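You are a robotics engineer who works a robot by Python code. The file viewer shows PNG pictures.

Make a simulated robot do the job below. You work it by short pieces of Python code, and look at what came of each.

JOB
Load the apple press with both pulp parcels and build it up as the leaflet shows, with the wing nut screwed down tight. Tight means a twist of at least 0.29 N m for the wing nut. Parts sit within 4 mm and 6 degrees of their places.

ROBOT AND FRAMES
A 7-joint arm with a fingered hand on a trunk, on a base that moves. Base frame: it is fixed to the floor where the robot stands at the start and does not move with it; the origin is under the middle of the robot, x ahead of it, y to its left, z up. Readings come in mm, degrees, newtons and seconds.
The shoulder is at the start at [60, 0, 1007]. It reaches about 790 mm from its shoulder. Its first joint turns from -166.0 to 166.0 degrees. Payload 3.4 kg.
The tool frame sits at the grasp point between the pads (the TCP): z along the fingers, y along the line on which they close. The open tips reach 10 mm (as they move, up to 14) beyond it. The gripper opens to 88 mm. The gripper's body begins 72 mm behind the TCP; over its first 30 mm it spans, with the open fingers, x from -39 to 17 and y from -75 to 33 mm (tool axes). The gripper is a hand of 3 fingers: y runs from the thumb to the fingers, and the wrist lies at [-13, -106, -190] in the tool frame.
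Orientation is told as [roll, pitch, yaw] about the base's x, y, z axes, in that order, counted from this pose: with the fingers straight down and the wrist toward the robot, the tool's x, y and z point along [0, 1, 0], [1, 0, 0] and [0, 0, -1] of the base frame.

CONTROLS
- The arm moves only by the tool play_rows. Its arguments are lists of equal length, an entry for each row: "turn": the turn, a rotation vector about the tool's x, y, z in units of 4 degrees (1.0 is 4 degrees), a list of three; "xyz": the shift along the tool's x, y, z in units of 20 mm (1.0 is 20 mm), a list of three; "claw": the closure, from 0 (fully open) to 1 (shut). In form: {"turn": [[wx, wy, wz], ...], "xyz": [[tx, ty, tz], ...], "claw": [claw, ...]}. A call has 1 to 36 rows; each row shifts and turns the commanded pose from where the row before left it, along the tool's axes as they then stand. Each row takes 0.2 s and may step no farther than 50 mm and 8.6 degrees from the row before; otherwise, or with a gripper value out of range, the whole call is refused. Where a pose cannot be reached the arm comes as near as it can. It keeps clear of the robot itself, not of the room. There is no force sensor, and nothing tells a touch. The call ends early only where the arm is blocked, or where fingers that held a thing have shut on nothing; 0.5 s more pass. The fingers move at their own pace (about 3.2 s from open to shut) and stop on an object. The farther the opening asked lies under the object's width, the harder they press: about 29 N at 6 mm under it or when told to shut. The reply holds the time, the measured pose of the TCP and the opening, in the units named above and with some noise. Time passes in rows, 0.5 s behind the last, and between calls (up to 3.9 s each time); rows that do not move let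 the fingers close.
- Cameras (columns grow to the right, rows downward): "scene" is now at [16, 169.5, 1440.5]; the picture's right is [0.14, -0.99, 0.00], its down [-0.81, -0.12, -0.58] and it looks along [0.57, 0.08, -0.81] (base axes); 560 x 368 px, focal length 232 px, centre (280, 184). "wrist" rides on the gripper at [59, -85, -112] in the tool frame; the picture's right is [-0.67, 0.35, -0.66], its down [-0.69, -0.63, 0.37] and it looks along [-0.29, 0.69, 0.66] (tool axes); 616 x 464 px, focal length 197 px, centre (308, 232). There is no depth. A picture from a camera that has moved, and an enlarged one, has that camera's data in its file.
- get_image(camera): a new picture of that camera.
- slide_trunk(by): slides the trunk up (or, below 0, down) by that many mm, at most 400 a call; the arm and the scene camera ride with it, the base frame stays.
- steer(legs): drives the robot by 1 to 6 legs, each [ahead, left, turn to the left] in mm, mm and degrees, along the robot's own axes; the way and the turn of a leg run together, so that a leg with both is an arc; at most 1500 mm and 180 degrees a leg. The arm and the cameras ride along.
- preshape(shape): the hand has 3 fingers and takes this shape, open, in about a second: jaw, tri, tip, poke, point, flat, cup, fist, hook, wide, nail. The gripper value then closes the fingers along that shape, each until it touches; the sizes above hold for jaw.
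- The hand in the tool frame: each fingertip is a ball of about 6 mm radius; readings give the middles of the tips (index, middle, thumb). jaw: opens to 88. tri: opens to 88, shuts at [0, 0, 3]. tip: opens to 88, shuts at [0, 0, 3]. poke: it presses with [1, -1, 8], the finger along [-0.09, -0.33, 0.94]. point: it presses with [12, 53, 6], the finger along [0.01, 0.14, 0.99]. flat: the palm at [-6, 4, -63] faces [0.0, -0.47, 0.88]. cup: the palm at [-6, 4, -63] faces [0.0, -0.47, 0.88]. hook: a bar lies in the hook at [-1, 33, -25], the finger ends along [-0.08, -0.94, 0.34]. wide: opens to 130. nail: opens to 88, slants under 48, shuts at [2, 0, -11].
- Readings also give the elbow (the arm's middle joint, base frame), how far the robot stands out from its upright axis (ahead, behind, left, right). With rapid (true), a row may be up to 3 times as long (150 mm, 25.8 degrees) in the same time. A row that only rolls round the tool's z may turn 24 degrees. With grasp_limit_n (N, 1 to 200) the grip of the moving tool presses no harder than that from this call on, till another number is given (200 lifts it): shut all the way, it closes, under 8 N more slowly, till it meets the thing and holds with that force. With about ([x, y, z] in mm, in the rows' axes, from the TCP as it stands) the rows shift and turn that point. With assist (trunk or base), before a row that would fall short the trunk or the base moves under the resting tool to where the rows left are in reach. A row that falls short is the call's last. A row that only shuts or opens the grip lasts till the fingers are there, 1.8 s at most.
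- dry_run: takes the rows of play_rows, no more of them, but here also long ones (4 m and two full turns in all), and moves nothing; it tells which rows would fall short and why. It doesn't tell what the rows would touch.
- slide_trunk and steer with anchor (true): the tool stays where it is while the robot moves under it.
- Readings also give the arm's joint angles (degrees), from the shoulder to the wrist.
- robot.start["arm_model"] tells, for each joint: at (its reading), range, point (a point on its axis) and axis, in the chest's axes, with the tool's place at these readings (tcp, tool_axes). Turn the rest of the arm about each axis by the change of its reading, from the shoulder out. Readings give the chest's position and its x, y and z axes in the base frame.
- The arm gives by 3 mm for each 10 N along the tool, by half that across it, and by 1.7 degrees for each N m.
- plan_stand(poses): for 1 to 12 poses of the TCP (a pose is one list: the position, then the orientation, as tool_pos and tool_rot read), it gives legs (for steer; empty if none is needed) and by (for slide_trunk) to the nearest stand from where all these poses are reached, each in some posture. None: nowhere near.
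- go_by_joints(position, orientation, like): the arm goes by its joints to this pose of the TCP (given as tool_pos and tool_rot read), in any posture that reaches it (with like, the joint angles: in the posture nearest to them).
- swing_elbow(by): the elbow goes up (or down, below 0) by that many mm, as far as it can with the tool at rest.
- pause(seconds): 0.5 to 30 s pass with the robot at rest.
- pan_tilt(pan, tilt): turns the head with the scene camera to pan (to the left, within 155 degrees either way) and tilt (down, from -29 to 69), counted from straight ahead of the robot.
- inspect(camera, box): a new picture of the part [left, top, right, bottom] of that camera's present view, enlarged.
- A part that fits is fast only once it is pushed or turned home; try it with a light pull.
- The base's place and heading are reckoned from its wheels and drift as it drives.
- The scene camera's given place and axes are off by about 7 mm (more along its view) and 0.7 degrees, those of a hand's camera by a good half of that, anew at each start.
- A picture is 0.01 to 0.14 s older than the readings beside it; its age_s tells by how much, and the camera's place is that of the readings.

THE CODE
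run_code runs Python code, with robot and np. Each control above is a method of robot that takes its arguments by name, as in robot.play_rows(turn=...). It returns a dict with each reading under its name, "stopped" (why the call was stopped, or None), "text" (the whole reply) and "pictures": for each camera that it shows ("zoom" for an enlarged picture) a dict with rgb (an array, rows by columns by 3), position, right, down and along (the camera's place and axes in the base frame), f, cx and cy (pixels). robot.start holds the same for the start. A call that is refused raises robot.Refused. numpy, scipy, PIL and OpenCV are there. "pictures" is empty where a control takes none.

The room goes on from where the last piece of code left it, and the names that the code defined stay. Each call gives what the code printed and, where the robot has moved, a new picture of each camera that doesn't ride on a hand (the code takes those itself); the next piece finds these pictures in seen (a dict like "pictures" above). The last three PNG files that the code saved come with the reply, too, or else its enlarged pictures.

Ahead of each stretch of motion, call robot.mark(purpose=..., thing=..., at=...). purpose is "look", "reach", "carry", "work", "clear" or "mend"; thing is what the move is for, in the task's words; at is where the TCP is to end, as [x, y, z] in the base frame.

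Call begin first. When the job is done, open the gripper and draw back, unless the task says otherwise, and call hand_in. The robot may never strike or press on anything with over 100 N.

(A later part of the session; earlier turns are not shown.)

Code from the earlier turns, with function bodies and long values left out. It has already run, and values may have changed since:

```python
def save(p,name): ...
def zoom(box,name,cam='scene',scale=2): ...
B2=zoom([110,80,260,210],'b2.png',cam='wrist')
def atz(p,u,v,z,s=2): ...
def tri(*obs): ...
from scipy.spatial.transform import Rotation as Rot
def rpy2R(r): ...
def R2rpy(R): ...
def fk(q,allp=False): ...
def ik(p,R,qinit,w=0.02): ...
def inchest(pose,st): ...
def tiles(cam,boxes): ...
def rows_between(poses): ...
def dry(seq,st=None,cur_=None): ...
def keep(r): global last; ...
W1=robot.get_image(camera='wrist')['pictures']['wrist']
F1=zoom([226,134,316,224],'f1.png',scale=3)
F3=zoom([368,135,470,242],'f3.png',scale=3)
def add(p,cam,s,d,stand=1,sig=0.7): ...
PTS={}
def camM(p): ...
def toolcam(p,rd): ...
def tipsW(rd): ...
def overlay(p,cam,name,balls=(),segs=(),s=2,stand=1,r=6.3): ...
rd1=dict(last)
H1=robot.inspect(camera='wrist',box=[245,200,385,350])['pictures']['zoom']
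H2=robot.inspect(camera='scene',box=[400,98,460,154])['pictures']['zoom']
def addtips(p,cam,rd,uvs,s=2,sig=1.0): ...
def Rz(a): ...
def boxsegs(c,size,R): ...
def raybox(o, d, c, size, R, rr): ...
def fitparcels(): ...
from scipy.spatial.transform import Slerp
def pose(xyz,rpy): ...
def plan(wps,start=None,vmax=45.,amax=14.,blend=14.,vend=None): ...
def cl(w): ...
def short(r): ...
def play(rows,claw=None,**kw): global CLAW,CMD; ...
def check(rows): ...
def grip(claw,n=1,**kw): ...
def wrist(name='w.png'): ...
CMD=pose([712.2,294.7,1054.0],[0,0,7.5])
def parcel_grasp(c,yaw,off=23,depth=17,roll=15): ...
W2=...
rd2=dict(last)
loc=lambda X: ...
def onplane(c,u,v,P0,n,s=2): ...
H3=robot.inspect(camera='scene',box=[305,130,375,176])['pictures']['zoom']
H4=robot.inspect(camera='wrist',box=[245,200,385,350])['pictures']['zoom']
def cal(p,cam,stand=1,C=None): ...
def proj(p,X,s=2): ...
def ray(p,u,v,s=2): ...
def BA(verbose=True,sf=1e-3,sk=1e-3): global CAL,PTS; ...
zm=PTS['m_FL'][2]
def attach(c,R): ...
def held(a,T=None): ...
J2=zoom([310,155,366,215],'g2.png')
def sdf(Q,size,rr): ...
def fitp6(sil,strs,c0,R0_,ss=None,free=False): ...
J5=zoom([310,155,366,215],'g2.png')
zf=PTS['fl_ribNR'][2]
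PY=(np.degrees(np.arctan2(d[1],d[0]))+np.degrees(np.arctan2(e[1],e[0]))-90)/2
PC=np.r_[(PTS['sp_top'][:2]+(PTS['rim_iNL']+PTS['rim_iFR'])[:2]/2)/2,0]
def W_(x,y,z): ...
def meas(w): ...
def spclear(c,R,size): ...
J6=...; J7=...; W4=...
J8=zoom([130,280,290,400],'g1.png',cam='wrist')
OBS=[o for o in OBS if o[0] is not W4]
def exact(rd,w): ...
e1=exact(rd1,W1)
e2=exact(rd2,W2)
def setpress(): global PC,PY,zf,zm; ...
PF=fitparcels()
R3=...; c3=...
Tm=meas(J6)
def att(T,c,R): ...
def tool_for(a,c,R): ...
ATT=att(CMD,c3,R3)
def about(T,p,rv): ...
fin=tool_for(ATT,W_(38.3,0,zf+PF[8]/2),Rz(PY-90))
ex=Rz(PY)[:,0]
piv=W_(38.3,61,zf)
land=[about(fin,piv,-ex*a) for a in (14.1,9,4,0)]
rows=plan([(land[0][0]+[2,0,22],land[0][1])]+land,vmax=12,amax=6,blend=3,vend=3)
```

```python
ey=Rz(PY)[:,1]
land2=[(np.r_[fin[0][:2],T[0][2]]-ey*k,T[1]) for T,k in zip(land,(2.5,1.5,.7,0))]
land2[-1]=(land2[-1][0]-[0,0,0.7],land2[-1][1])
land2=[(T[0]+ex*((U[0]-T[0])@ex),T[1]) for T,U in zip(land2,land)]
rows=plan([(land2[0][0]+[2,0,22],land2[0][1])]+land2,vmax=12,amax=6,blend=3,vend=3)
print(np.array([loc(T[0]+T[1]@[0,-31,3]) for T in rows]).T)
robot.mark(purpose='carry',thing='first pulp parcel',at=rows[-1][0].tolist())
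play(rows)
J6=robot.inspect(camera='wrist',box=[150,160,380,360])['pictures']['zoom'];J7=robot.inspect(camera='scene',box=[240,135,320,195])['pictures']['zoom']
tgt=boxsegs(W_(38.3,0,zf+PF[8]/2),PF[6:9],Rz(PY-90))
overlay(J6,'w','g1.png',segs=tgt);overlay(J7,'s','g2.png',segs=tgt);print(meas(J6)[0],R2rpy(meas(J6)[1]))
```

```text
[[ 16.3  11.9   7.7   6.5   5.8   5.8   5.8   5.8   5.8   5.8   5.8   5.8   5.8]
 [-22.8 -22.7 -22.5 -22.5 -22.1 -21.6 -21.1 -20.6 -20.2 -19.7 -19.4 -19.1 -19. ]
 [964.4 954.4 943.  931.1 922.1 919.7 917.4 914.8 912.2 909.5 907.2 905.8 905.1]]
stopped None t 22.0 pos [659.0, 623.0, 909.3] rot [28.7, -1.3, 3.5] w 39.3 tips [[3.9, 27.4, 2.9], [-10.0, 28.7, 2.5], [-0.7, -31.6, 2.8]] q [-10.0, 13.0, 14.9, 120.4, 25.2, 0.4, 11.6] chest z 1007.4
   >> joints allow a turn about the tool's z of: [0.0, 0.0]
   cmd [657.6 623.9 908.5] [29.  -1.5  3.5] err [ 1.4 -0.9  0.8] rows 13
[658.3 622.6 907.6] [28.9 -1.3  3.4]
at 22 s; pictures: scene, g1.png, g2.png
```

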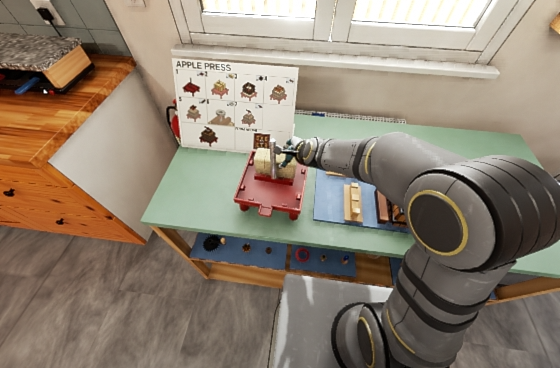

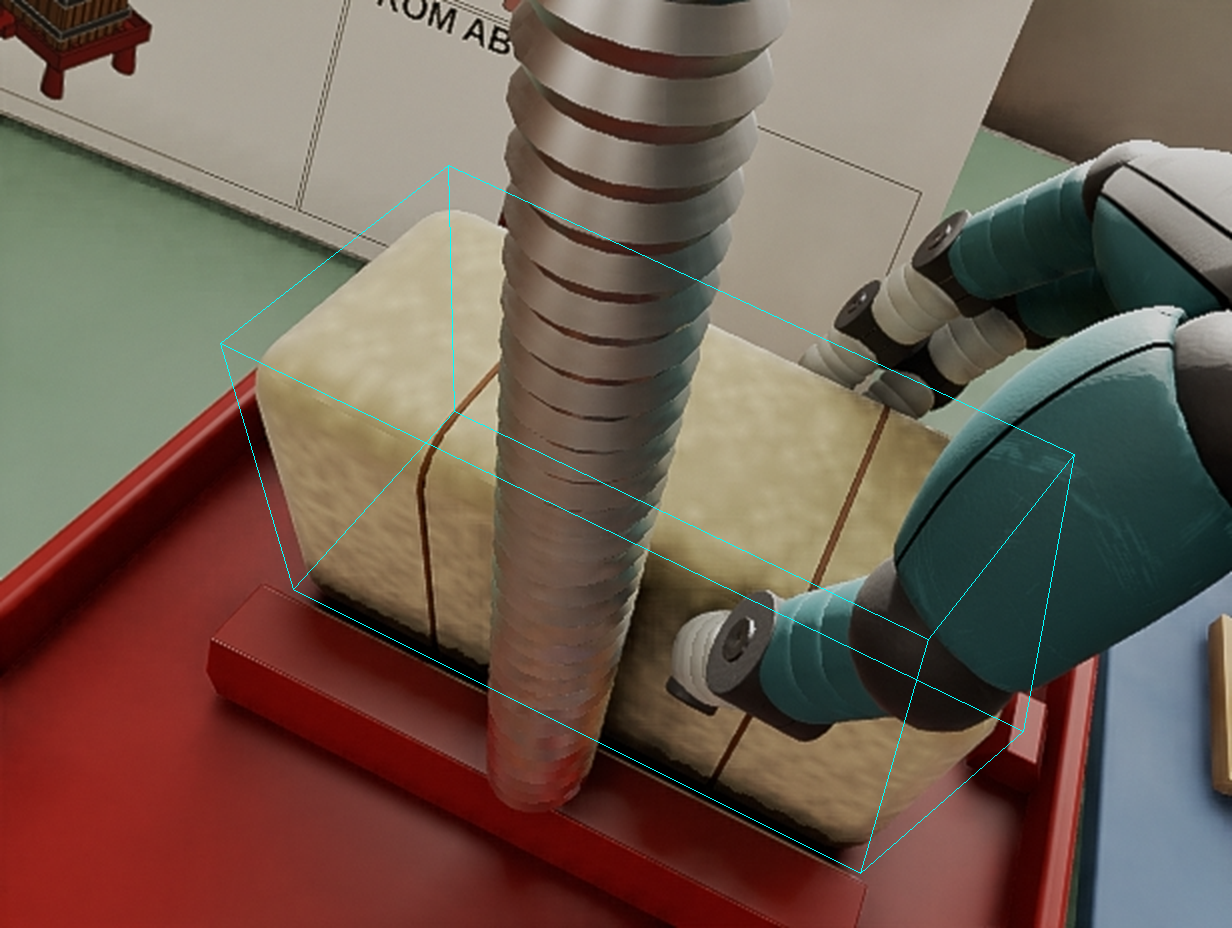

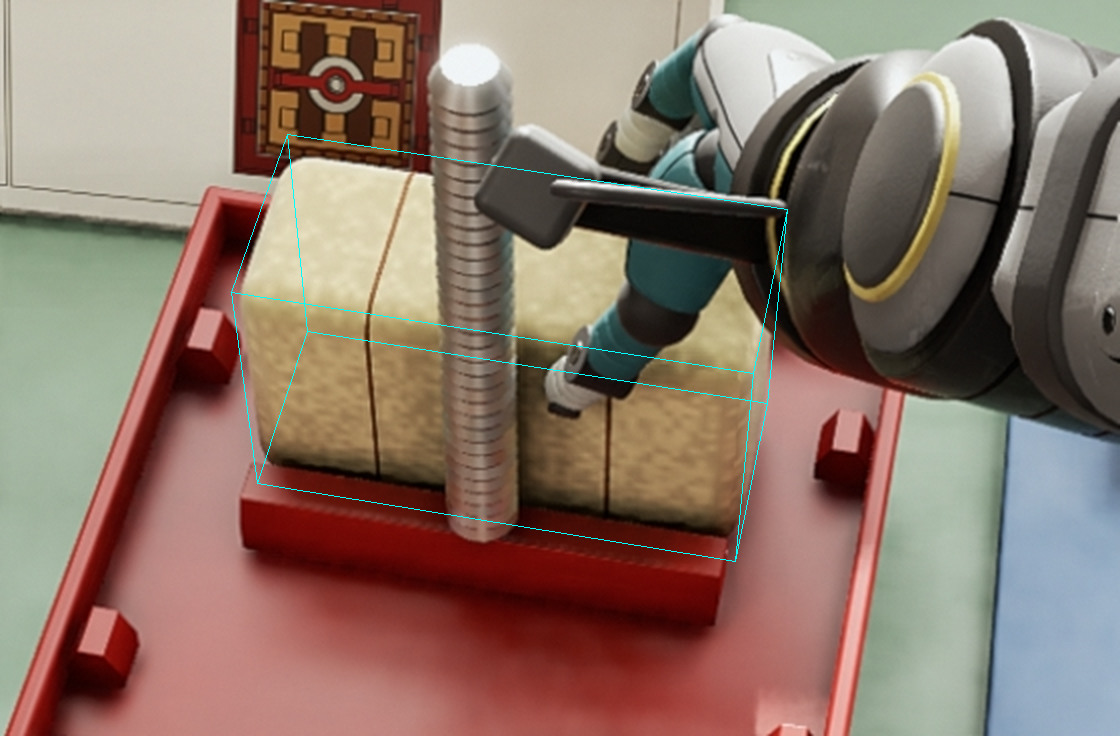

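```python
c4,R4=fitp6([(J6,'w',2,[(490,221),(740,337),(920,420),(320,306),(390,245),(272,450),(300,545),(930,790)]),
 (J7,'s',2,[(350,163),(410,171),(262,225),(249,370),(600,232)][:4])],
 [(J6,'w',2,-1,[(480,386),(450,420),(425,530),(432,610)]),(J6,'w',2,1,[(870,445),(830,550),(728,752)]),(J7,'s',2,-1,[(400,210),(383,265),(371,380),(376,450)]),(J7,'s',2,1,[(609,420),(607,490)])],W_(38.3,0,zf+PF[8]/2),Rz(PY-90),ss=29.6)
print(loc(c4))
```

```text
c [656.9 644.8 877.2] rpy [  0.8   0.1 -86.5] s 29.6 dsize [0. 0. 0. 0.] rms 0.41 lowest 839.0
[ 37.4   0.2 877.2]
at 22 s; pictures: none, as the robot has not moved
```

```python
Te=meas(W2);cw=cal(H4,'w');cs=cal(H3,'s');cW=cal(W2,'w')
for n,a,b in [('iDIP',(cw,652,113),(295,568)),('iPIP',(cw,745,58),(335,480)),('iMCP',(cW,752,405),(450,298)),('tIP',(cw,432,665),(787,578)),('tMCP',(cw,755,590),(777,425)),('tCMC',(cW,780,505),(760,285)),('bolt',(cW,1025,520),(986,127))]:
    X,e=tri(a,(cs,*b));print(n,Te[1].T@(X-Te[0]),e)
Te=meas(J6);c=cal(J7,'s');o=J6['position']
for uv in [(475,198),(525,125),(600,170),(550,248),(785,205),(735,262)]: print(Te[1].T@(onplane(c,*uv,o-10*J6['along'],c['along'])-Te[0]))
```

```text
iDIP [ 12.   42.7 -11.2] [0.0, 0.0]
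iPIP [ 13.4  38.8 -31.3] [0.1, 0.1]
iMCP [  8.6  24.7 -66.1] [0.5, 0.5]
tIP [  9.  -42.8 -16.4] [0.4, 0.4]
tMCP [  2.  -35.3 -44.7] [1.7, 1.7]
tCMC [  9.1 -24.8 -76.2] [1.8, 1.8]
bolt [  18.6  -50.8 -111. ] [0.0, 0.0]
[  71.3  -93.  -114.1]
[  69.   -79.9 -124.2]
[  53.4  -84.  -127.4]
[  55.3  -97.9 -117. ]
[  20.8  -82.4 -141.2]
[  24.4  -93.  -132.4]
at 22 s; pictures: none, as the robot has not moved
```

```python
def hand(h):
    k=44-h
    S=[(5,h,3,6.5),(6,43-.65*k,-11+.12*k,7),(7,39-.2*k,-31+.05*k,7.5),(7.5,32-.1*k,-48,7.5),(8,25,-66,8.5),
       (-9.5,h,3,6.5),(-10,47-.7*k,-10+.12*k,7),(-10,45-.25*k,-33+.05*k,7.5),(-10,36-.1*k,-51,7.5),(-10,27,-70,8.5),
       (0,-h,3,7),(0,-43+.45*k,-16+.1*k,9),(0,-40+.3*k,-30,9),(0,-37+.1*k,-45,11),(0,-31,-62,15),(0,-27,-78,13),
       (6,12,-76,13),(-11,12,-76,13),(4,-10,-90,15),(-10,-10,-90,15),(-6,-35,-105,24),(-13,-60,-128,36),(-13,-85,-160,42),(-13,-106,-190,48),(62,-92,-119,17),(40,-88,-131,11)]
    return np.array(S,float)
OB={}
def setob(n,c,size,yaw): OB[n]=(np.array(c,float),np.array(size,float),Rz(yaw) if np.isscalar(yaw) else yaw)
def yawof(a,b): d=PTS[b]-PTS[a];return np.degrees(np.arctan2(d[1],d[0]))
def mid(*n): return np.mean([PTS[k] for k in n],0)
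setob('spindle',W_(0,0,930),[16,16,171],PY);setob('tray',W_(0,0,820),[198,198,71],PY);setob('mat',[728,305,zm-10],[320,420,20],7)
setob('p1',c4+[0,0,1.5],PF[6:9],PY-90);setob('p2',np.r_[PF[3:5],zm+38],PF[6:9],PF[5])
BKc=mid('bk_NL','bk_NR','bk_FL','bk_FR');BKy=np.mean([yawof('bk_NL','bk_FL'),yawof('bk_NR','bk_FR'),yawof('bk_NR','bk_NL')-90,yawof('h_NR','h_NL')-90,yawof('h_NL','h_FL')]);print(BKc,BKy)
setob('basket',np.r_[BKc[:2],zm+50],[155,155,100],BKy)
setob('leaflet',[870,790,960],[10,400,360],Rz(7.6)@Rot.from_euler('y',15,degrees=True).as_matrix())
def sdfs(X,ob):
    Q=np.abs((X-ob[0])@ob[2])-ob[1]/2;return np.linalg.norm(np.maximum(Q,0),axis=-1)+np.minimum(Q.max(-1),0)
def dense(rows):
    W=[CMD]+rows;out=[]
    for a,b in zip(W[:-1],W[1:]):
        rv=Rot.from_matrix(a[1].T@b[1]).as_rotvec()
        for t in (.34,.67,1): out.append((a[0]+(b[0]-a[0])*t,a[1]@Rot.from_rotvec(rv*t).as_matrix()))
    return out
def clear(rows,h,a=None,size=None,skip=()):
    D=dense(rows);H=hand(h);X=np.array([T[0]+H[:,:3]@T[1].T for T in D]);o={}
    for n,ob in OB.items():
        if n in skip: continue
        d=sdfs(X,ob)-H[:,3];i=np.unravel_index(d.argmin(),d.shape)
        if d.min()<30: o[n]=(round(float(d.min()),1),'row',int(i[0]//3),'ball',int(i[1]))
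    print('hand',o)
    if a is not None:
        g=np.array(np.meshgrid(*[np.linspace(-s/2,s/2,max(2,int(s/7))) for s in size])).reshape(3,-1).T;g=g[(np.abs(np.abs(g)-np.array(size)/2)<1e-6).any(1)]
        X=np.array([held(a,T)[0]+g@held(a,T)[1].T for T in D]);o={}
        for n,ob in OB.items():
            if n in skip: continue
            d=sdfs(X,ob).min(1)
            if d.min()<30: o[n]=(round(float(d.min()),1),'row',int(d.argmin()//3))
        print('load',o)
g=parcel_grasp(PF[3:5],PF[5]-90,off=22.5,depth=18);print(g[0])
out=[(CMD[0]+[0,-12,45],rpy2R([24,0,PY])),pose([700,520,985],[15,0,-25]),(g[0]+[0,0,75],g[1]),(g[0]+[0,0,35],g[1])]
rows=plan(out,blend=16);clear(rows,39);check(rows)
c=CMD;CMD=rows[-1];clear(plan([g]),40);CMD=c
```

```text
[666.8 200.8 891.5] 4.727183558044422
[791.1 299.6 849.3]
hand {'spindle': (4.8, 'row', 0, 'ball', 10), 'p1': (5.1, 'row', 0, 'ball', 0), 'p2': (10.4, 'row', 15, 'ball', 5)}
16 rows: every row is in reach
hand {'p2': (5.5, 'row', 2, 'ball', 11), 'basket': (24.5, 'row', 2, 'ball', 17)}
at 22 s; pictures: scene
```

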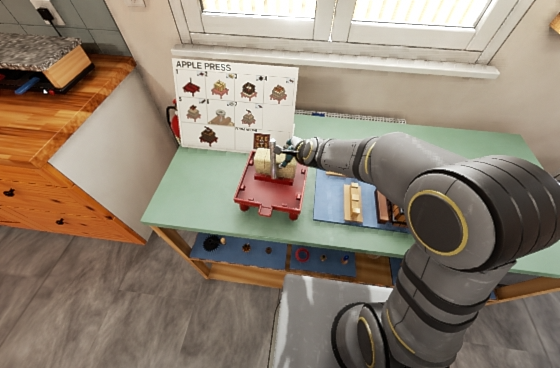

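```python
robot.mark(purpose='clear',thing='first pulp parcel',at=out[0][0].tolist())
grip(cl(64),1)
rows=plan(out[:3]+[g],blend=14,vend=6);clear(rows,38)
robot.mark(purpose='reach',thing='second pulp parcel',at=g[0].tolist())
play(rows,[cl(64)]*4+[cl(70)]*(len(rows)-4))
W5=wrist();print(meas(W5)[0],R2rpy(meas(W5)[1]))
overlay(W5,'w','w.png',segs=boxsegs(*OB['p2']))
J7=robot.inspect(camera='scene',box=[240,135,320,195])['pictures']['zoom'];overlay(J7,'s','g2.png',segs=tgt)
```

```text
stopped None t 23.4 pos [658.9, 623.1, 909.2] rot [28.8, -1.4, 3.5] w 64.8 tips [[4.1, 39.3, 4.0], [-8.8, 37.9, 3.9], [-0.2, -39.1, 1.7]] q [-9.2, 13.1, 15.7, 120.5, 25.2, 0.2, 11.6] chest z 1007.4
   >> joints allow a turn about the tool's z of: [0.0, 0.0]
   cmd [657.6 623.9 908.5] [29.  -1.5  3.5] err [ 1.3 -0.8  0.7] rows 1
hand {'spindle': (4.8, 'row', 0, 'ball', 10), 'p1': (4.1, 'row', 0, 'ball', 0), 'p2': (4.3, 'row', 18, 'ball', 10), 'basket': (24.5, 'row', 18, 'ball', 17)}
stopped None t 27.6 pos [792.7, 297.9, 850.5] rot [14.9, 0.1, -83.9] w 69.3 tips [[4.7, 40.6, 4.0], [-8.5, 40.6, 4.1], [-0.1, -42.4, 2.6]] q [-29.4, 46.6, -41.0, 87.6, -13.6, 42.7, 107.1] chest z 1007.4
   >> joints allow a turn about the tool's z of: [80.0, -220.0]
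   cmd [791.1 299.6 849.3] [ 15.    0.  -83.8] err [ 1.6 -1.7  1.2] rows 19
[791.8 298.1 849.8] [ 14.7   0.1 -83.8]
at 28 s; pictures: scene, w.png, g2.png
```

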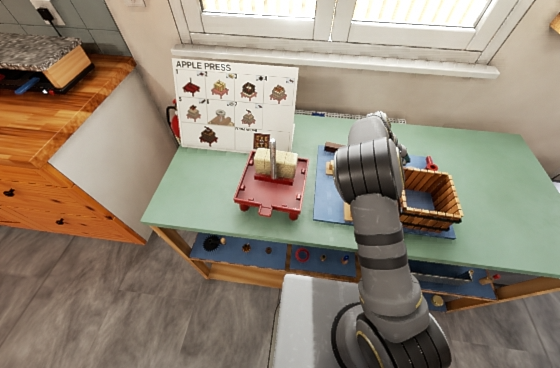

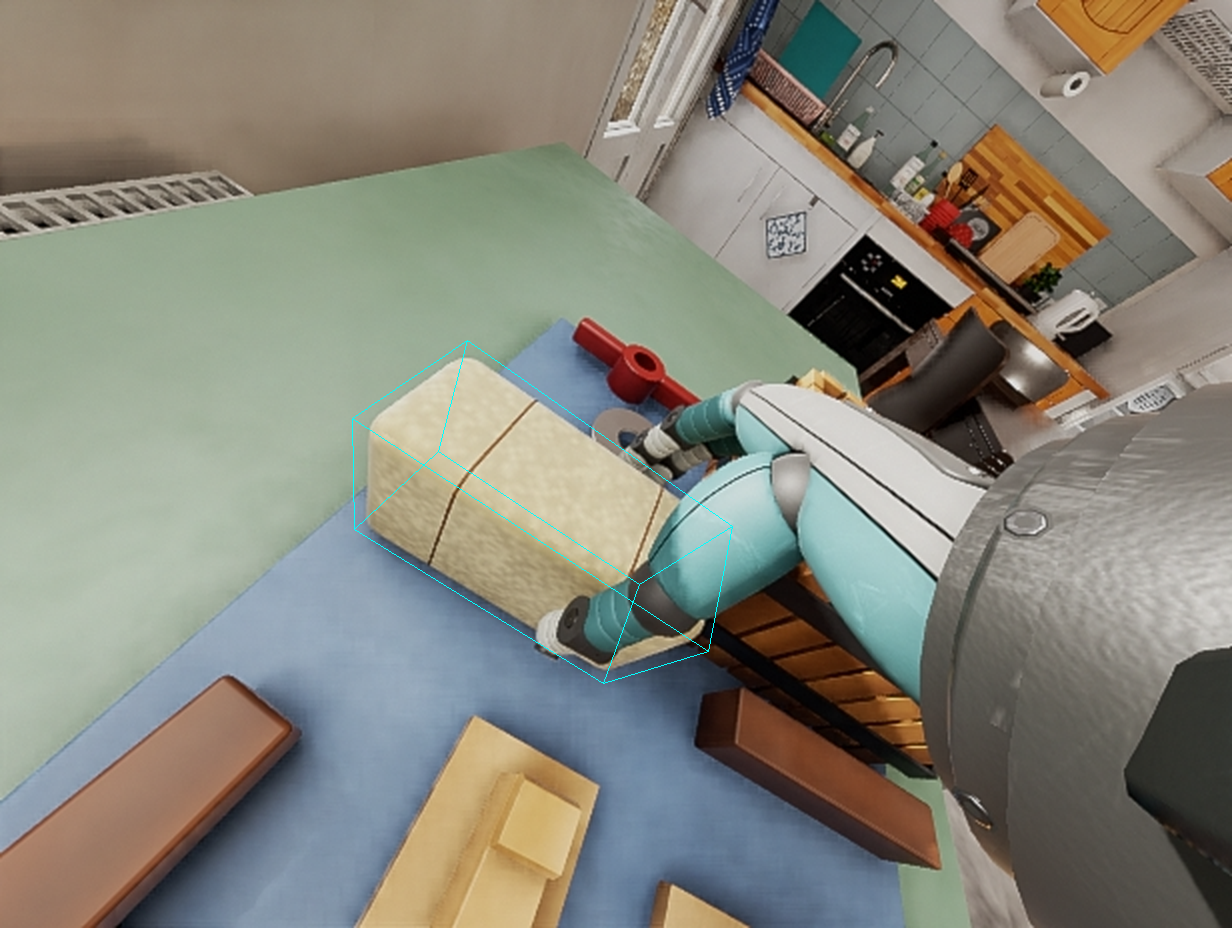

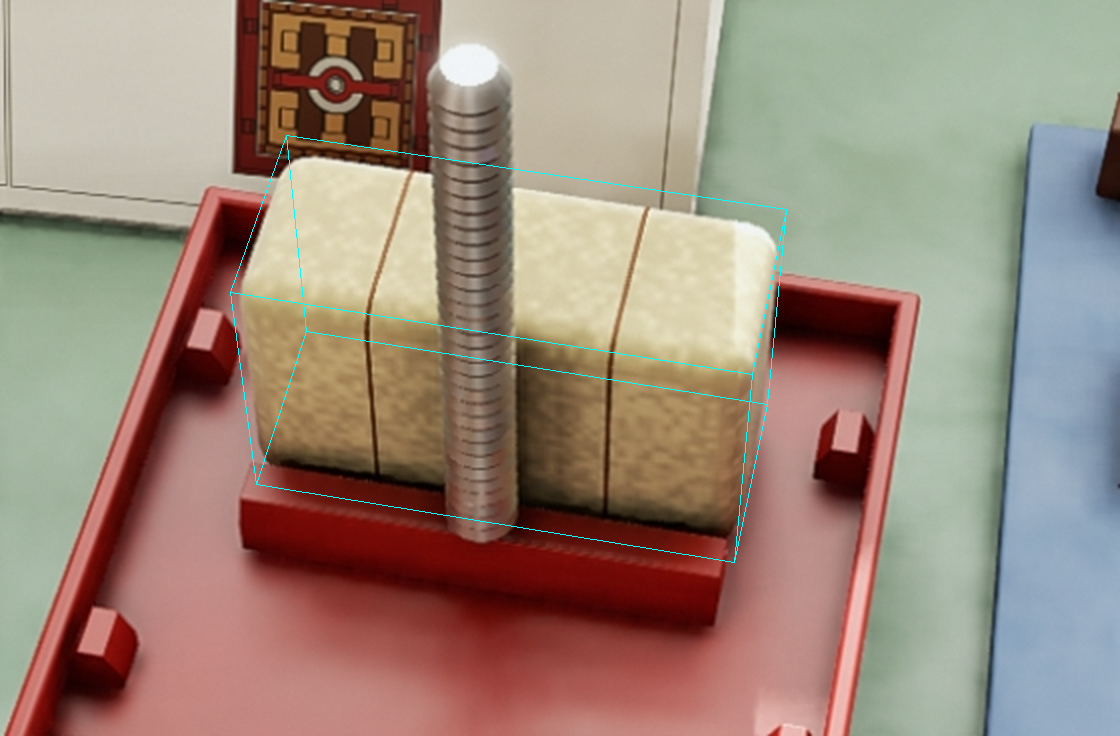

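```python
N1=zoom([265,148,368,240],'g1.png',cam='wrist');N2=zoom([90,325,400,464],'g3.png',cam='wrist')
grip(1.0,4)
ATT=att(CMD,*[OB['p2'][i] for i in(0,2)])
robot.mark(purpose='carry',thing='second pulp parcel',at=W_(-38,-22,908).tolist())
play(plan([(CMD[0]+[16,2,26],CMD[1]),(CMD[0]+[18,4,70],CMD[1])],vmax=12,amax=2,blend=4,vend=8))
J6=zoom([170,185,370,355],'g2.png',cam='wrist')
```

```text
stopped None t 29.7 pos [793.1, 297.8, 851.1] rot [14.8, 0.1, -83.8] w 40.3 tips [[4.5, 28.1, 3.0], [-8.9, 29.3, 3.5], [-0.3, -31.7, 3.4]] q [-29.4, 46.5, -41.0, 87.5, -13.6, 42.7, 107.1] chest z 1007.4
   >> joints allow a turn about the tool's z of: [80.0, -220.0]
   cmd [791.1 299.6 849.3] [ 15.    0.  -83.8] err [ 2.  -1.8  1.8] rows 4
stopped None t 32.1 pos [810.8, 304.2, 920.8] rot [15.0, 0.1, -83.9] w 40.1 tips [[4.5, 28.1, 3.0], [-10.2, 28.0, 3.3], [-0.3, -31.7, 3.4]] q [-27.5, 42.4, -41.0, 78.4, -13.2, 53.2, 101.3] chest z 1006.4
   >> joints allow a turn about the tool's z of: [50.0, -70.0]
   cmd [809.1 303.6 919.3] [ 15.    0.  -83.8] err [1.7 0.6 1.5] rows 9
at 32 s; pictures: scene, g1.png, g3.png, g2.png
```

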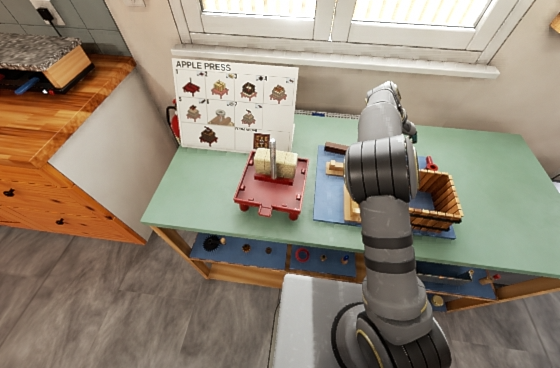

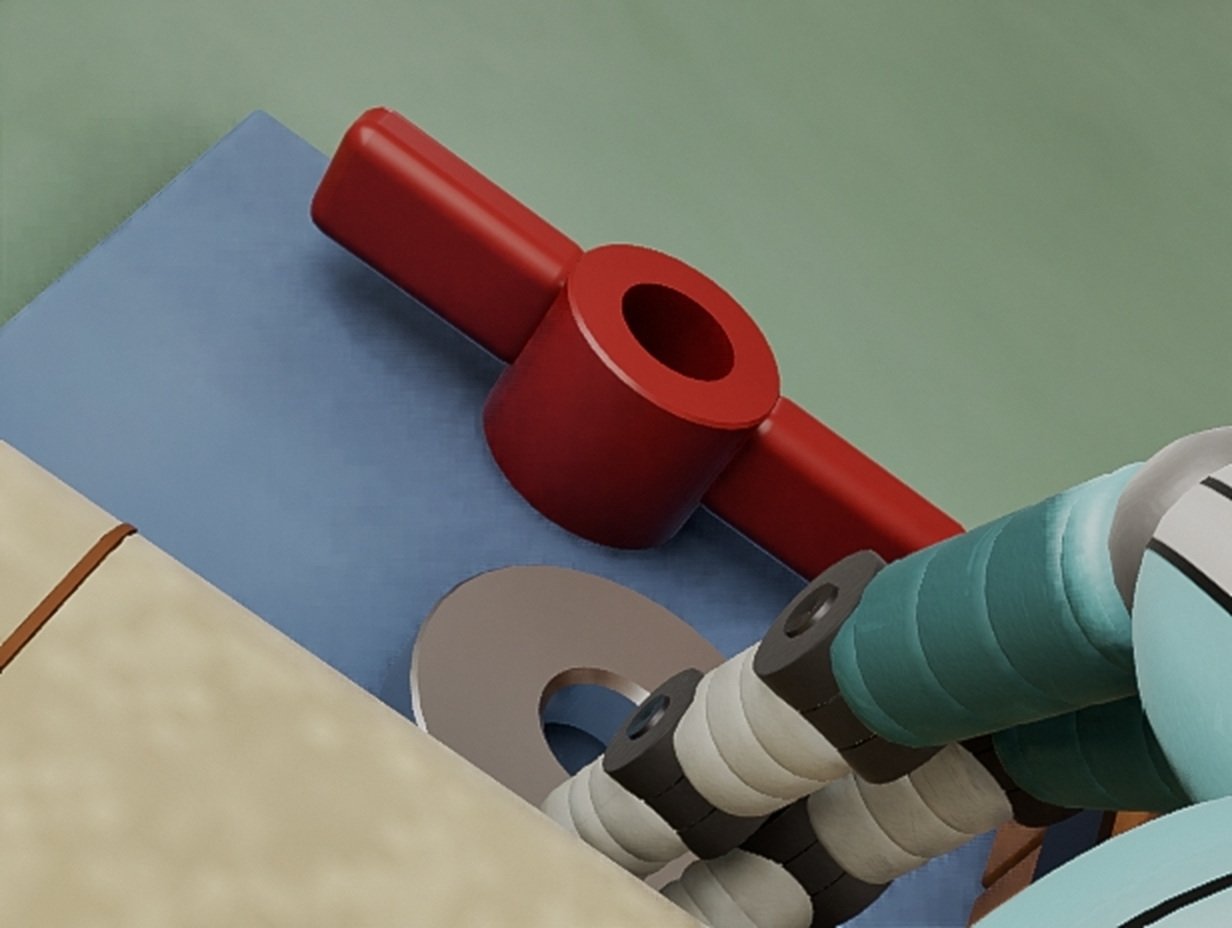

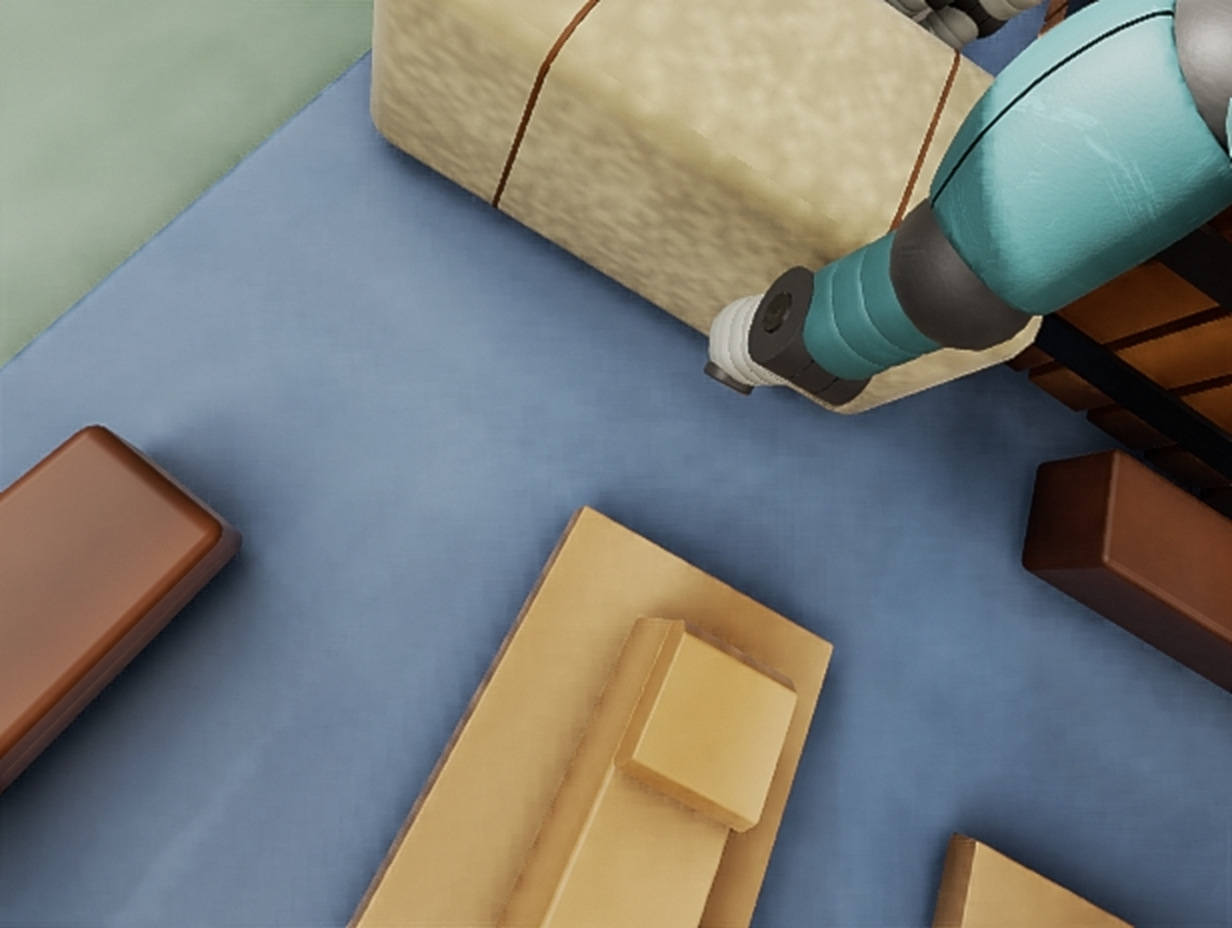

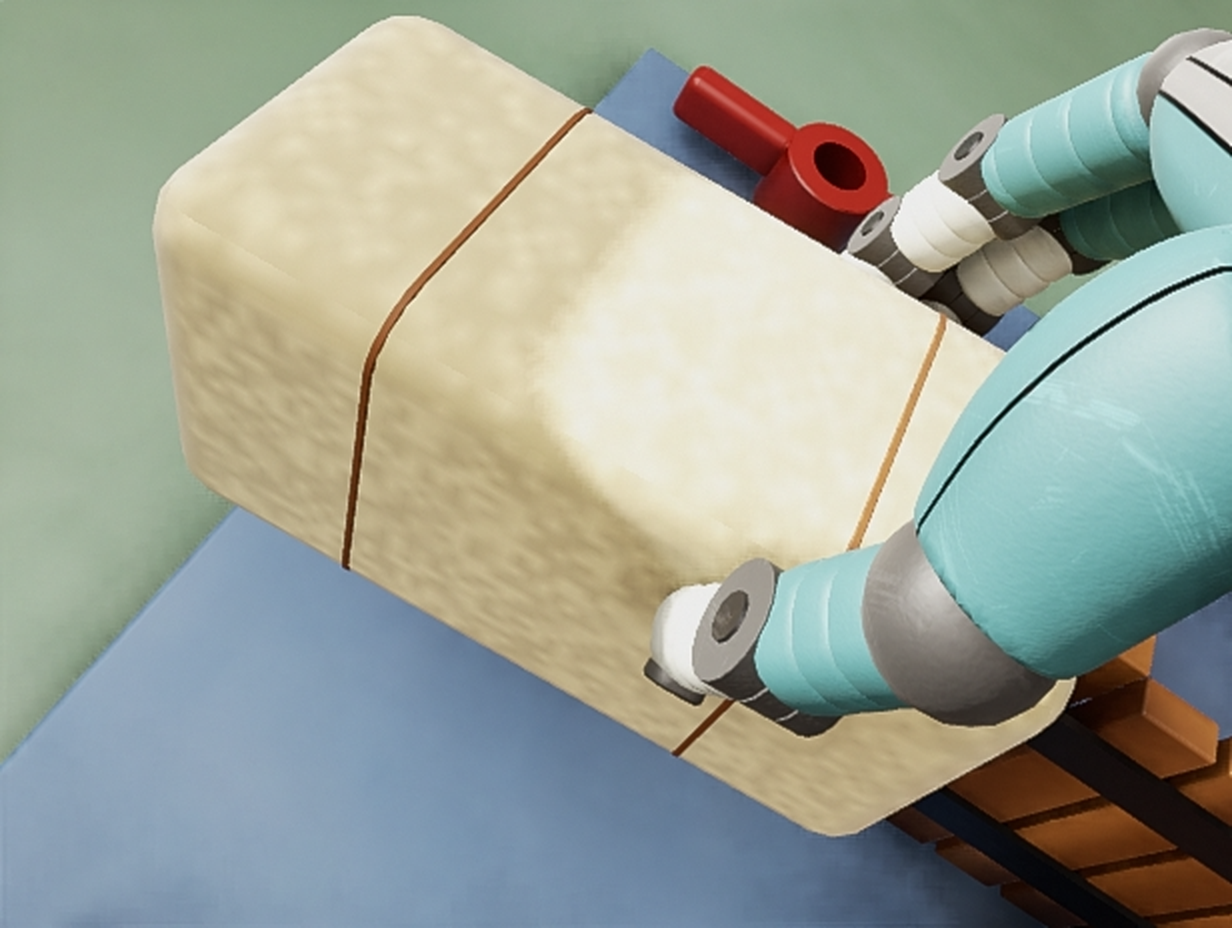

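```python
print({n:proj(cal(N2,'w'),PTS[n]) for n in('b2p_FR','b2p_NR','b2t_rFR','b2t_rNR','b1p_FR','k1_FL')},proj(cal(N1,'w'),PTS['m_FR']))
add(N2,'w',2,{'b2p_FR':(586,506),'b2p_NR':(833,646),'b2t_rFR':(685,632),'b2t_rNR':(798,694),'b1p_FR':(975,840),'k1_FL':(1105,566),'k1_FR':(1116,449)},sig=1)
add(N1,'w',2,{'m_FR':(259,108),'nut':(678,331)},sig=1.3);add(J6,'w',2,{'m_FR':(652,47),'nut':(839,166)},sig=1);add(F3,'s',3,{'nut':(982,331)});add(B2,'w',2,{'nut':(914,333)},stand=0)
BA(False);setpress();print(PTS['nut'])
SILa=[(J6,'w',2,[(480,48),(660,154),(800,233),(980,337),(220,142),(340,49),(161,300),(179,420),(280,530),(450,625),(600,711),(770,808),(900,812),(1000,757)])]
STRa=[(J6,'w',2,-1,[(550,147),(430,271),(361,420),(351,520)]),(J6,'w',2,1,[(925,370),(872,505),(700,731)])]
c5,R5=fitp6(SILa,STRa,*held(ATT),ss=29.6);print(held(ATT)[0])
Tm=meas(J6);ATT=att(Tm,c5,R5);print((tipsW(exact(last,J6))-c5)@R5)
fin=tool_for(ATT,W_(-38,0,zf+PF[8]/2),Rz(PY+90));print(loc(fin[0]),R2rpy(fin[1]))
wp=[pose([800,315,985],[15,0,-80]),pose([640,470,990],[15,0,-15]),pose(W_(-58,-75,975),[15,0,PY]),(fin[0]+Rz(PY)@[-10,-3,50],fin[1])]
rows=plan(wp,vmax=32,amax=4,blend=22,vend=6);clear(rows,30,ATT,PF[6:9],skip=['p2']);check(rows)
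```

```text
{'b2p_FR': array([583.3, 512.2]), 'b2p_NR': array([834.7, 655.3]), 'b2t_rFR': array([689.6, 637.5]), 'b2t_rNR': array([799.4, 701.4]), 'b1p_FR': array([975.3, 848.1]), 'k1_FL': array([1104.3,  568.1])} [268.4 115.1]
{'s': array([-13.43,  -7.29,  13.2 ,  -0.43,   0.6 ,   0.42,   0.  ,   0.  ]), 'w': array([-1.62,  1.08, -2.58,  0.1 ,  0.25,  0.16,  0.  , -0.  ]), 'o': array([1.16, 3.29, 0.25])}
sd [0.61 0.62 0.45 0.05 0.05 0.04 0.   0.   0.24 0.27 0.3  0.05 0.04 0.03 0.   0.   0.42 0.62 0.04] pt sd [0.41 0.38 0.59] chi2 232.0 356
  out bk_FR w 0 [-3.  0.]
{'m_FL': array([861.1, 532.6, 790.8]), 'sp_top': array([ 619.4,  642.3, 1015.3]), 'fl_ribNR': array([614.7, 580.1, 840.6]), 'b1p_NL': array([562.1, 405.5, 803.4]), 'b1p_FL': array([691.1, 420. , 803.3]), 'rim_iNL': array([519.3, 729.7, 855.1]), 'rim_iNR': array([530.8, 541.7, 855.2]), 'rim_iFR': array([720.9, 554.1, 854.8])}
[3.7 3.5 3.8] [array([ 619.4,  642.3, 1015.3]), array([620.1, 641.9, 854.9]), array([619.1, 642.1, 858.1])] 840.6023486936618 790.849508897064
[832.5 136.2 819.7]
c [ 802.8  379.7 1085.8] rpy [-71.5  40.5 -43.1] s 28.8 dsize [0. 0. 0. 0.] rms 8.78 lowest 1021.5
[831.4 306.  899.4]
[[169.9  50.1 -85.2]
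 [165.5  55.4 -98.2]
 [134.2  92.2 -61.8]]
[-106.6  150.   802.4] [89.3 27.5 44.4]
hand {'spindle': (15.6, 'row', 26, 'ball', 7), 'tray': (-24.5, 'row', 36, 'ball', 17)}
load {'spindle': (13.3, 'row', 37)}
38 rows: every row is in reach
at 32 s; pictures: scene
```

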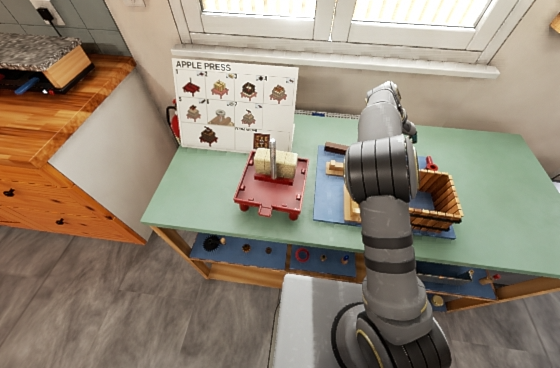

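```python
STRa=[(s[0],s[1],s[2],-s[3],s[4]) for s in STRa]
c5,R5=fitp6(SILa,STRa,np.array([831.4,306,899.4]),Rz(PF[5]),ss=29.6)
ATT=att(Tm,c5,R5);print((tipsW(exact(last,J6))-c5)@R5)
fin=tool_for(ATT,W_(-38,0,zf+PF[8]/2),Rz(PY+90));print(loc(fin[0]),R2rpy(fin[1]))
wp=[pose([800,315,985],[15,0,-80]),pose([640,470,990],[15,0,-15]),pose(W_(-58,-75,975),[15,0,PY]),pose(fin[0]+Rz(PY)@[-10,-4,55],[15,0,PY])]
rows=plan(wp,vmax=32,amax=4,blend=22,vend=6);clear(rows,30,ATT,PF[6:9],skip=['p2']);check(rows)
c=CMD;CMD=rows[-1];clear(plan([fin]),30,ATT,PF[6:9],skip=['p2','tray']);clear([fin],36,skip=['p2']);CMD=c
```

```text
c [827.6 307.7 897. ] rpy [-1.4  6.8  6. ] s 29.6 dsize [-0. -0. -0. -0.] rms 0.19 lowest 852.4
[[-15.8 -29.7  19.2]
 [-29.3 -29.5  13.5]
 [-20.3  30.1  18.6]]
[-36.3 -21.2 899.6] [21.8  1.5  3.9]
hand {'spindle': (7.5, 'row', 24, 'ball', 1)}
load {'spindle': (6.3, 'row', 19), 'tray': (29.7, 'row', 24), 'p1': (-2.1, 'row', 18), 'basket': (21.3, 'row', 3)}
25 rows: every row is in reach
hand {'spindle': (0.8, 'row', 3, 'ball', 0), 'p1': (1.9, 'row', 3, 'ball', 7)}
load {'spindle': (3.3, 'row', 3), 'p1': (22.0, 'row', 3)}
hand {'spindle': (0.8, 'row', 0, 'ball', 0), 'p1': (-1.5, 'row', 0, 'ball', 6)}
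at 32 s; pictures: scene
```

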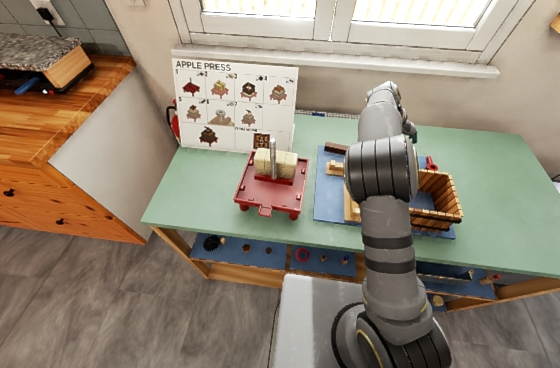

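```python
fin=tool_for(ATT,W_(-38,-1.2,zf+PF[8]/2),Rz(PY+90))
wp=[pose([805,315,990],[15,0,-80]),pose([610,410,995],[15,0,-15]),pose(W_(-60,-130,975),[15,0,PY]),pose(fin[0]+Rz(PY)@[-8,-4,45],[15,0,PY])]
rows=plan(wp,vmax=32,amax=4,blend=22,vend=6);clear(rows,30,ATT,PF[6:9],skip=['p2'])
X=np.array([spclear(*held(ATT,T),PF[6:9]) for T in dense(rows)]);print(X.min())
if X.min()>8 and check(rows):
    play(rows)
    J6=zoom([170,185,370,355],'g2.png',cam='wrist');J7=zoom([235,130,325,205],'g1.png')
```

```text
hand {'spindle': (7.8, 'row', 26, 'ball', 0), 'p1': (27.2, 'row', 26, 'ball', 5)}
load {'spindle': (9.6, 'row', 26), 'tray': (19.7, 'row', 26), 'p1': (28.1, 'row', 26), 'basket': (23.4, 'row', 3)}
8.646230393600433
27 rows: every row is in reach
stopped None t 37.9 pos [578.7, 611.0, 944.7] rot [14.8, -0.2, 3.3] w 39.1 tips [[6.2, 28.6, 4.1], [-9.4, 27.8, 3.4], [-0.1, -30.8, 2.5]] q [-65.9, -3.7, -28.3, 127.0, -41.3, 24.4, 79.4] chest z 1006.9
   >> joints allow a turn about the tool's z of: [160.0, -10.0]
   cmd [577.  612.9 944.6] [15.   0.   3.7] err [ 1.7 -1.9  0.1] rows 27
at 38 s; pictures: scene, g2.png, g1.png
```

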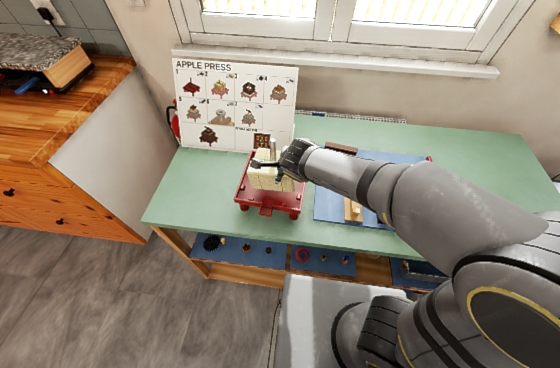

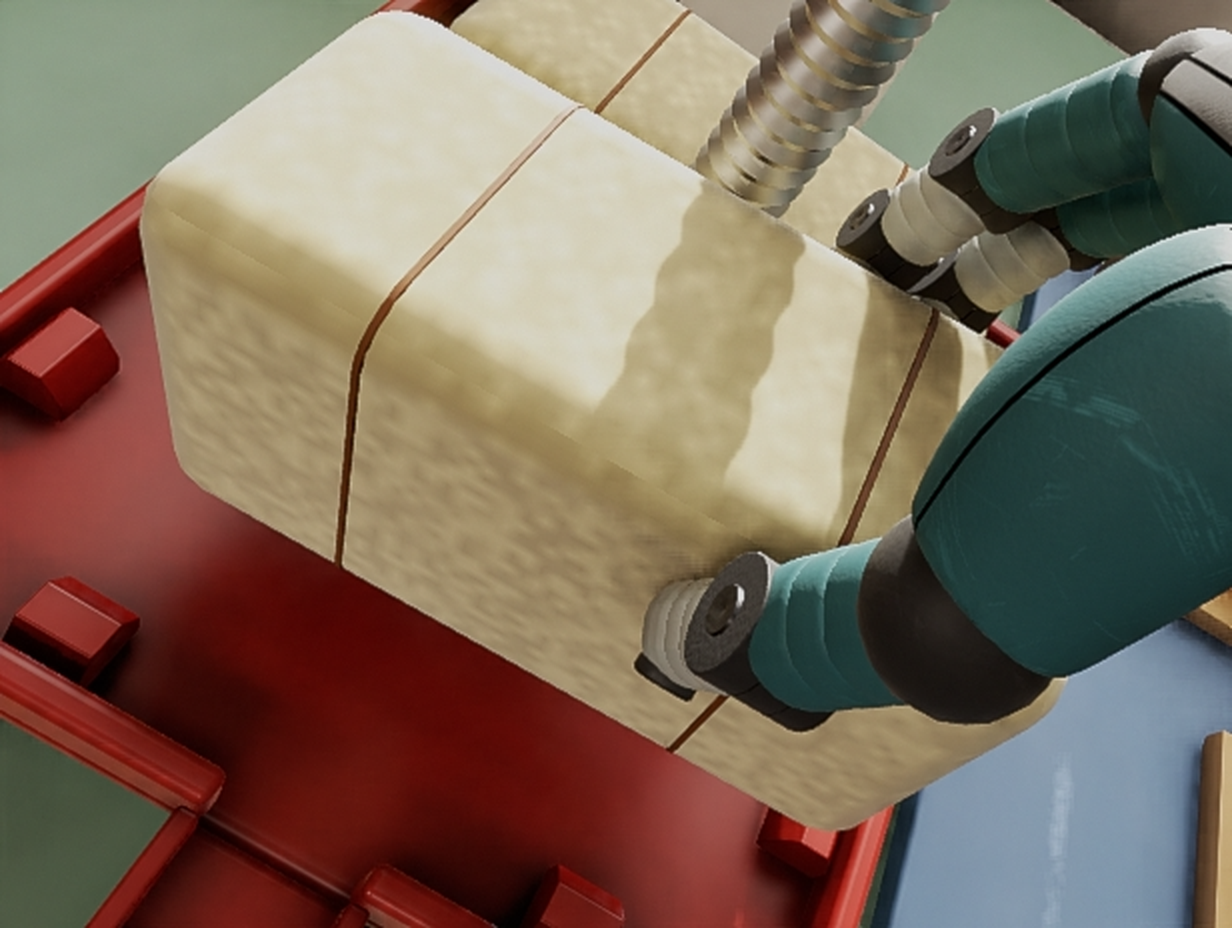

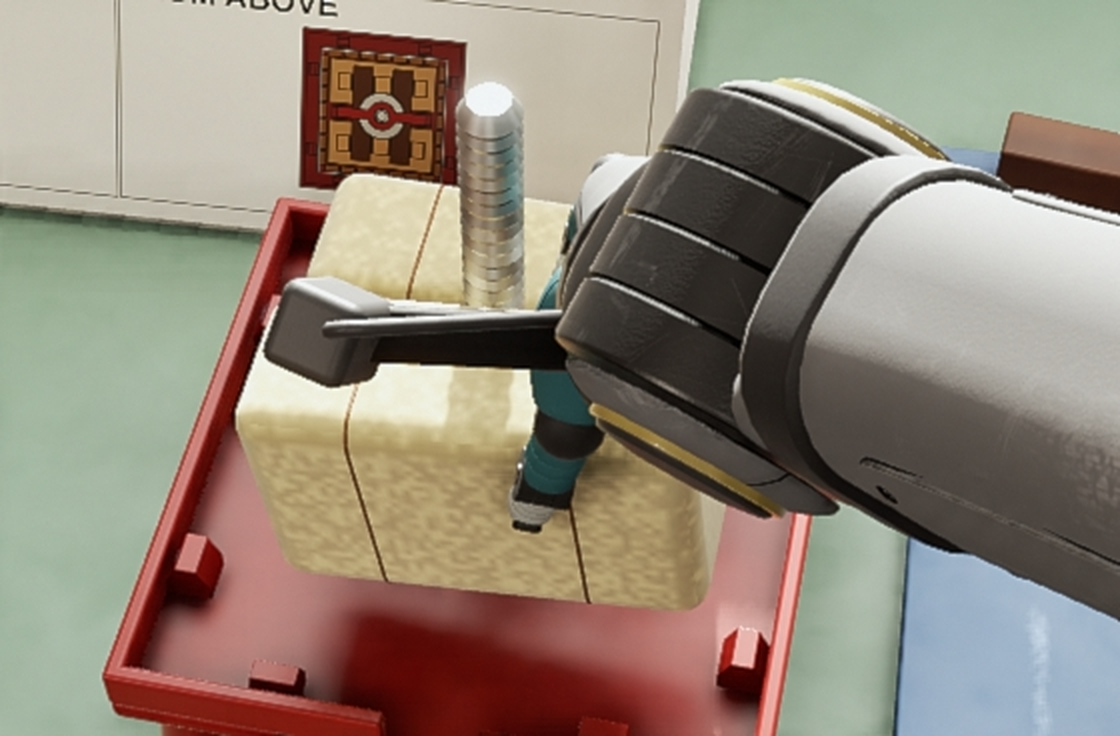

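```python
Tm=meas(J6);print(Tm[0],R2rpy(Tm[1]),held(ATT,Tm)[0])
c6,R6=fitp6([(J6,'w',2,[(480,48),(660,154),(800,233),(980,337),(220,129),(340,35),(151,300),(170,420),(280,533),(450,628),(600,711),(750,796),(920,792),(1000,743)]),(J7,'s',2,[(340,577),(480,591),(640,605),(262,500),(243,392),(718,540)])],
 [(J6,'w',2,1,[(540,142),(430,257),(352,420),(343,520)]),(J6,'w',2,-1,[(915,370),(862,505),(700,723)]),(J7,'s',2,1,[(355,480),(377,555),(352,402)]),(J7,'s',2,-1,[(576,535),(585,585)])],*held(ATT,Tm),ss=29.6)
ATT=att(CMD,c6,R6)
fin=tool_for(ATT,W_(-38,-1.0,zf+PF[8]/2),Rz(PY+90));print(loc(fin[0]),R2rpy(fin[1]))
Rm=Slerp([0,1],Rot.from_matrix([CMD[1],fin[1]]))(0.5).as_matrix()
rows=plan([(fin[0]+[-1,-1.5,14],Rm),fin],vmax=10,amax=5,blend=3,vend=2.5)
clear(rows,29,skip=['p2'])
if np.linalg.norm(loc(fin[0])-[-37,-22,900])<5:
    play(rows)
    J6=robot.inspect(camera='wrist',box=[150,160,380,360])['pictures']['zoom'];J7=robot.inspect(camera='scene',box=[230,150,320,215])['pictures']['zoom']
    tgt=boxsegs(W_(-38,0,zf+PF[8]/2),PF[6:9],Rz(PY-90))
    overlay(J6,'w','g1.png',segs=tgt);overlay(J7,'s','g2.png',segs=tgt);print(meas(J6)[0],R2rpy(meas(J6)[1]),loc(held(att(Tm,c6,R6),meas(J6))[0]))
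```

```text
[577.  611.8 944. ] [14.9 -0.1  3.4] [574.9 630.1 920.5]
c [575.  631.2 921.4] rpy [-2.2  6.9 94.1] s 29.6 dsize [0. 0. 0. 0.] rms 0.8 lowest 876.5
[-36.5 -22.  899.3] [21.8  2.3  3.3]
hand {'spindle': (1.9, 'row', 7, 'ball', 0), 'tray': (29.8, 'row', 7, 'ball', 5), 'p1': (1.4, 'row', 7, 'ball', 7)}
stopped None t 39.9 pos [586.5, 619.0, 901.2] rot [21.7, 2.0, 3.3] w 38.4 tips [[4.9, 27.3, 3.5], [-7.8, 27.9, 2.4], [-1.0, -30.5, 2.9]] q [-61.7, 3.8, -29.4, 130.0, -33.8, 8.4, 76.9] chest z 1005.8
   >> joints allow a turn about the tool's z of: [170.0, 0.0]
   cmd [584.5 617.8 899.3] [21.8  2.3  3.3] err [2.  1.2 1.9] rows 8
[585.4 616.9 901.2] [21.7  2.1  3.4] [-37.1  -0.9 881.1]
at 40 s; pictures: scene, g1.png, g2.png
```

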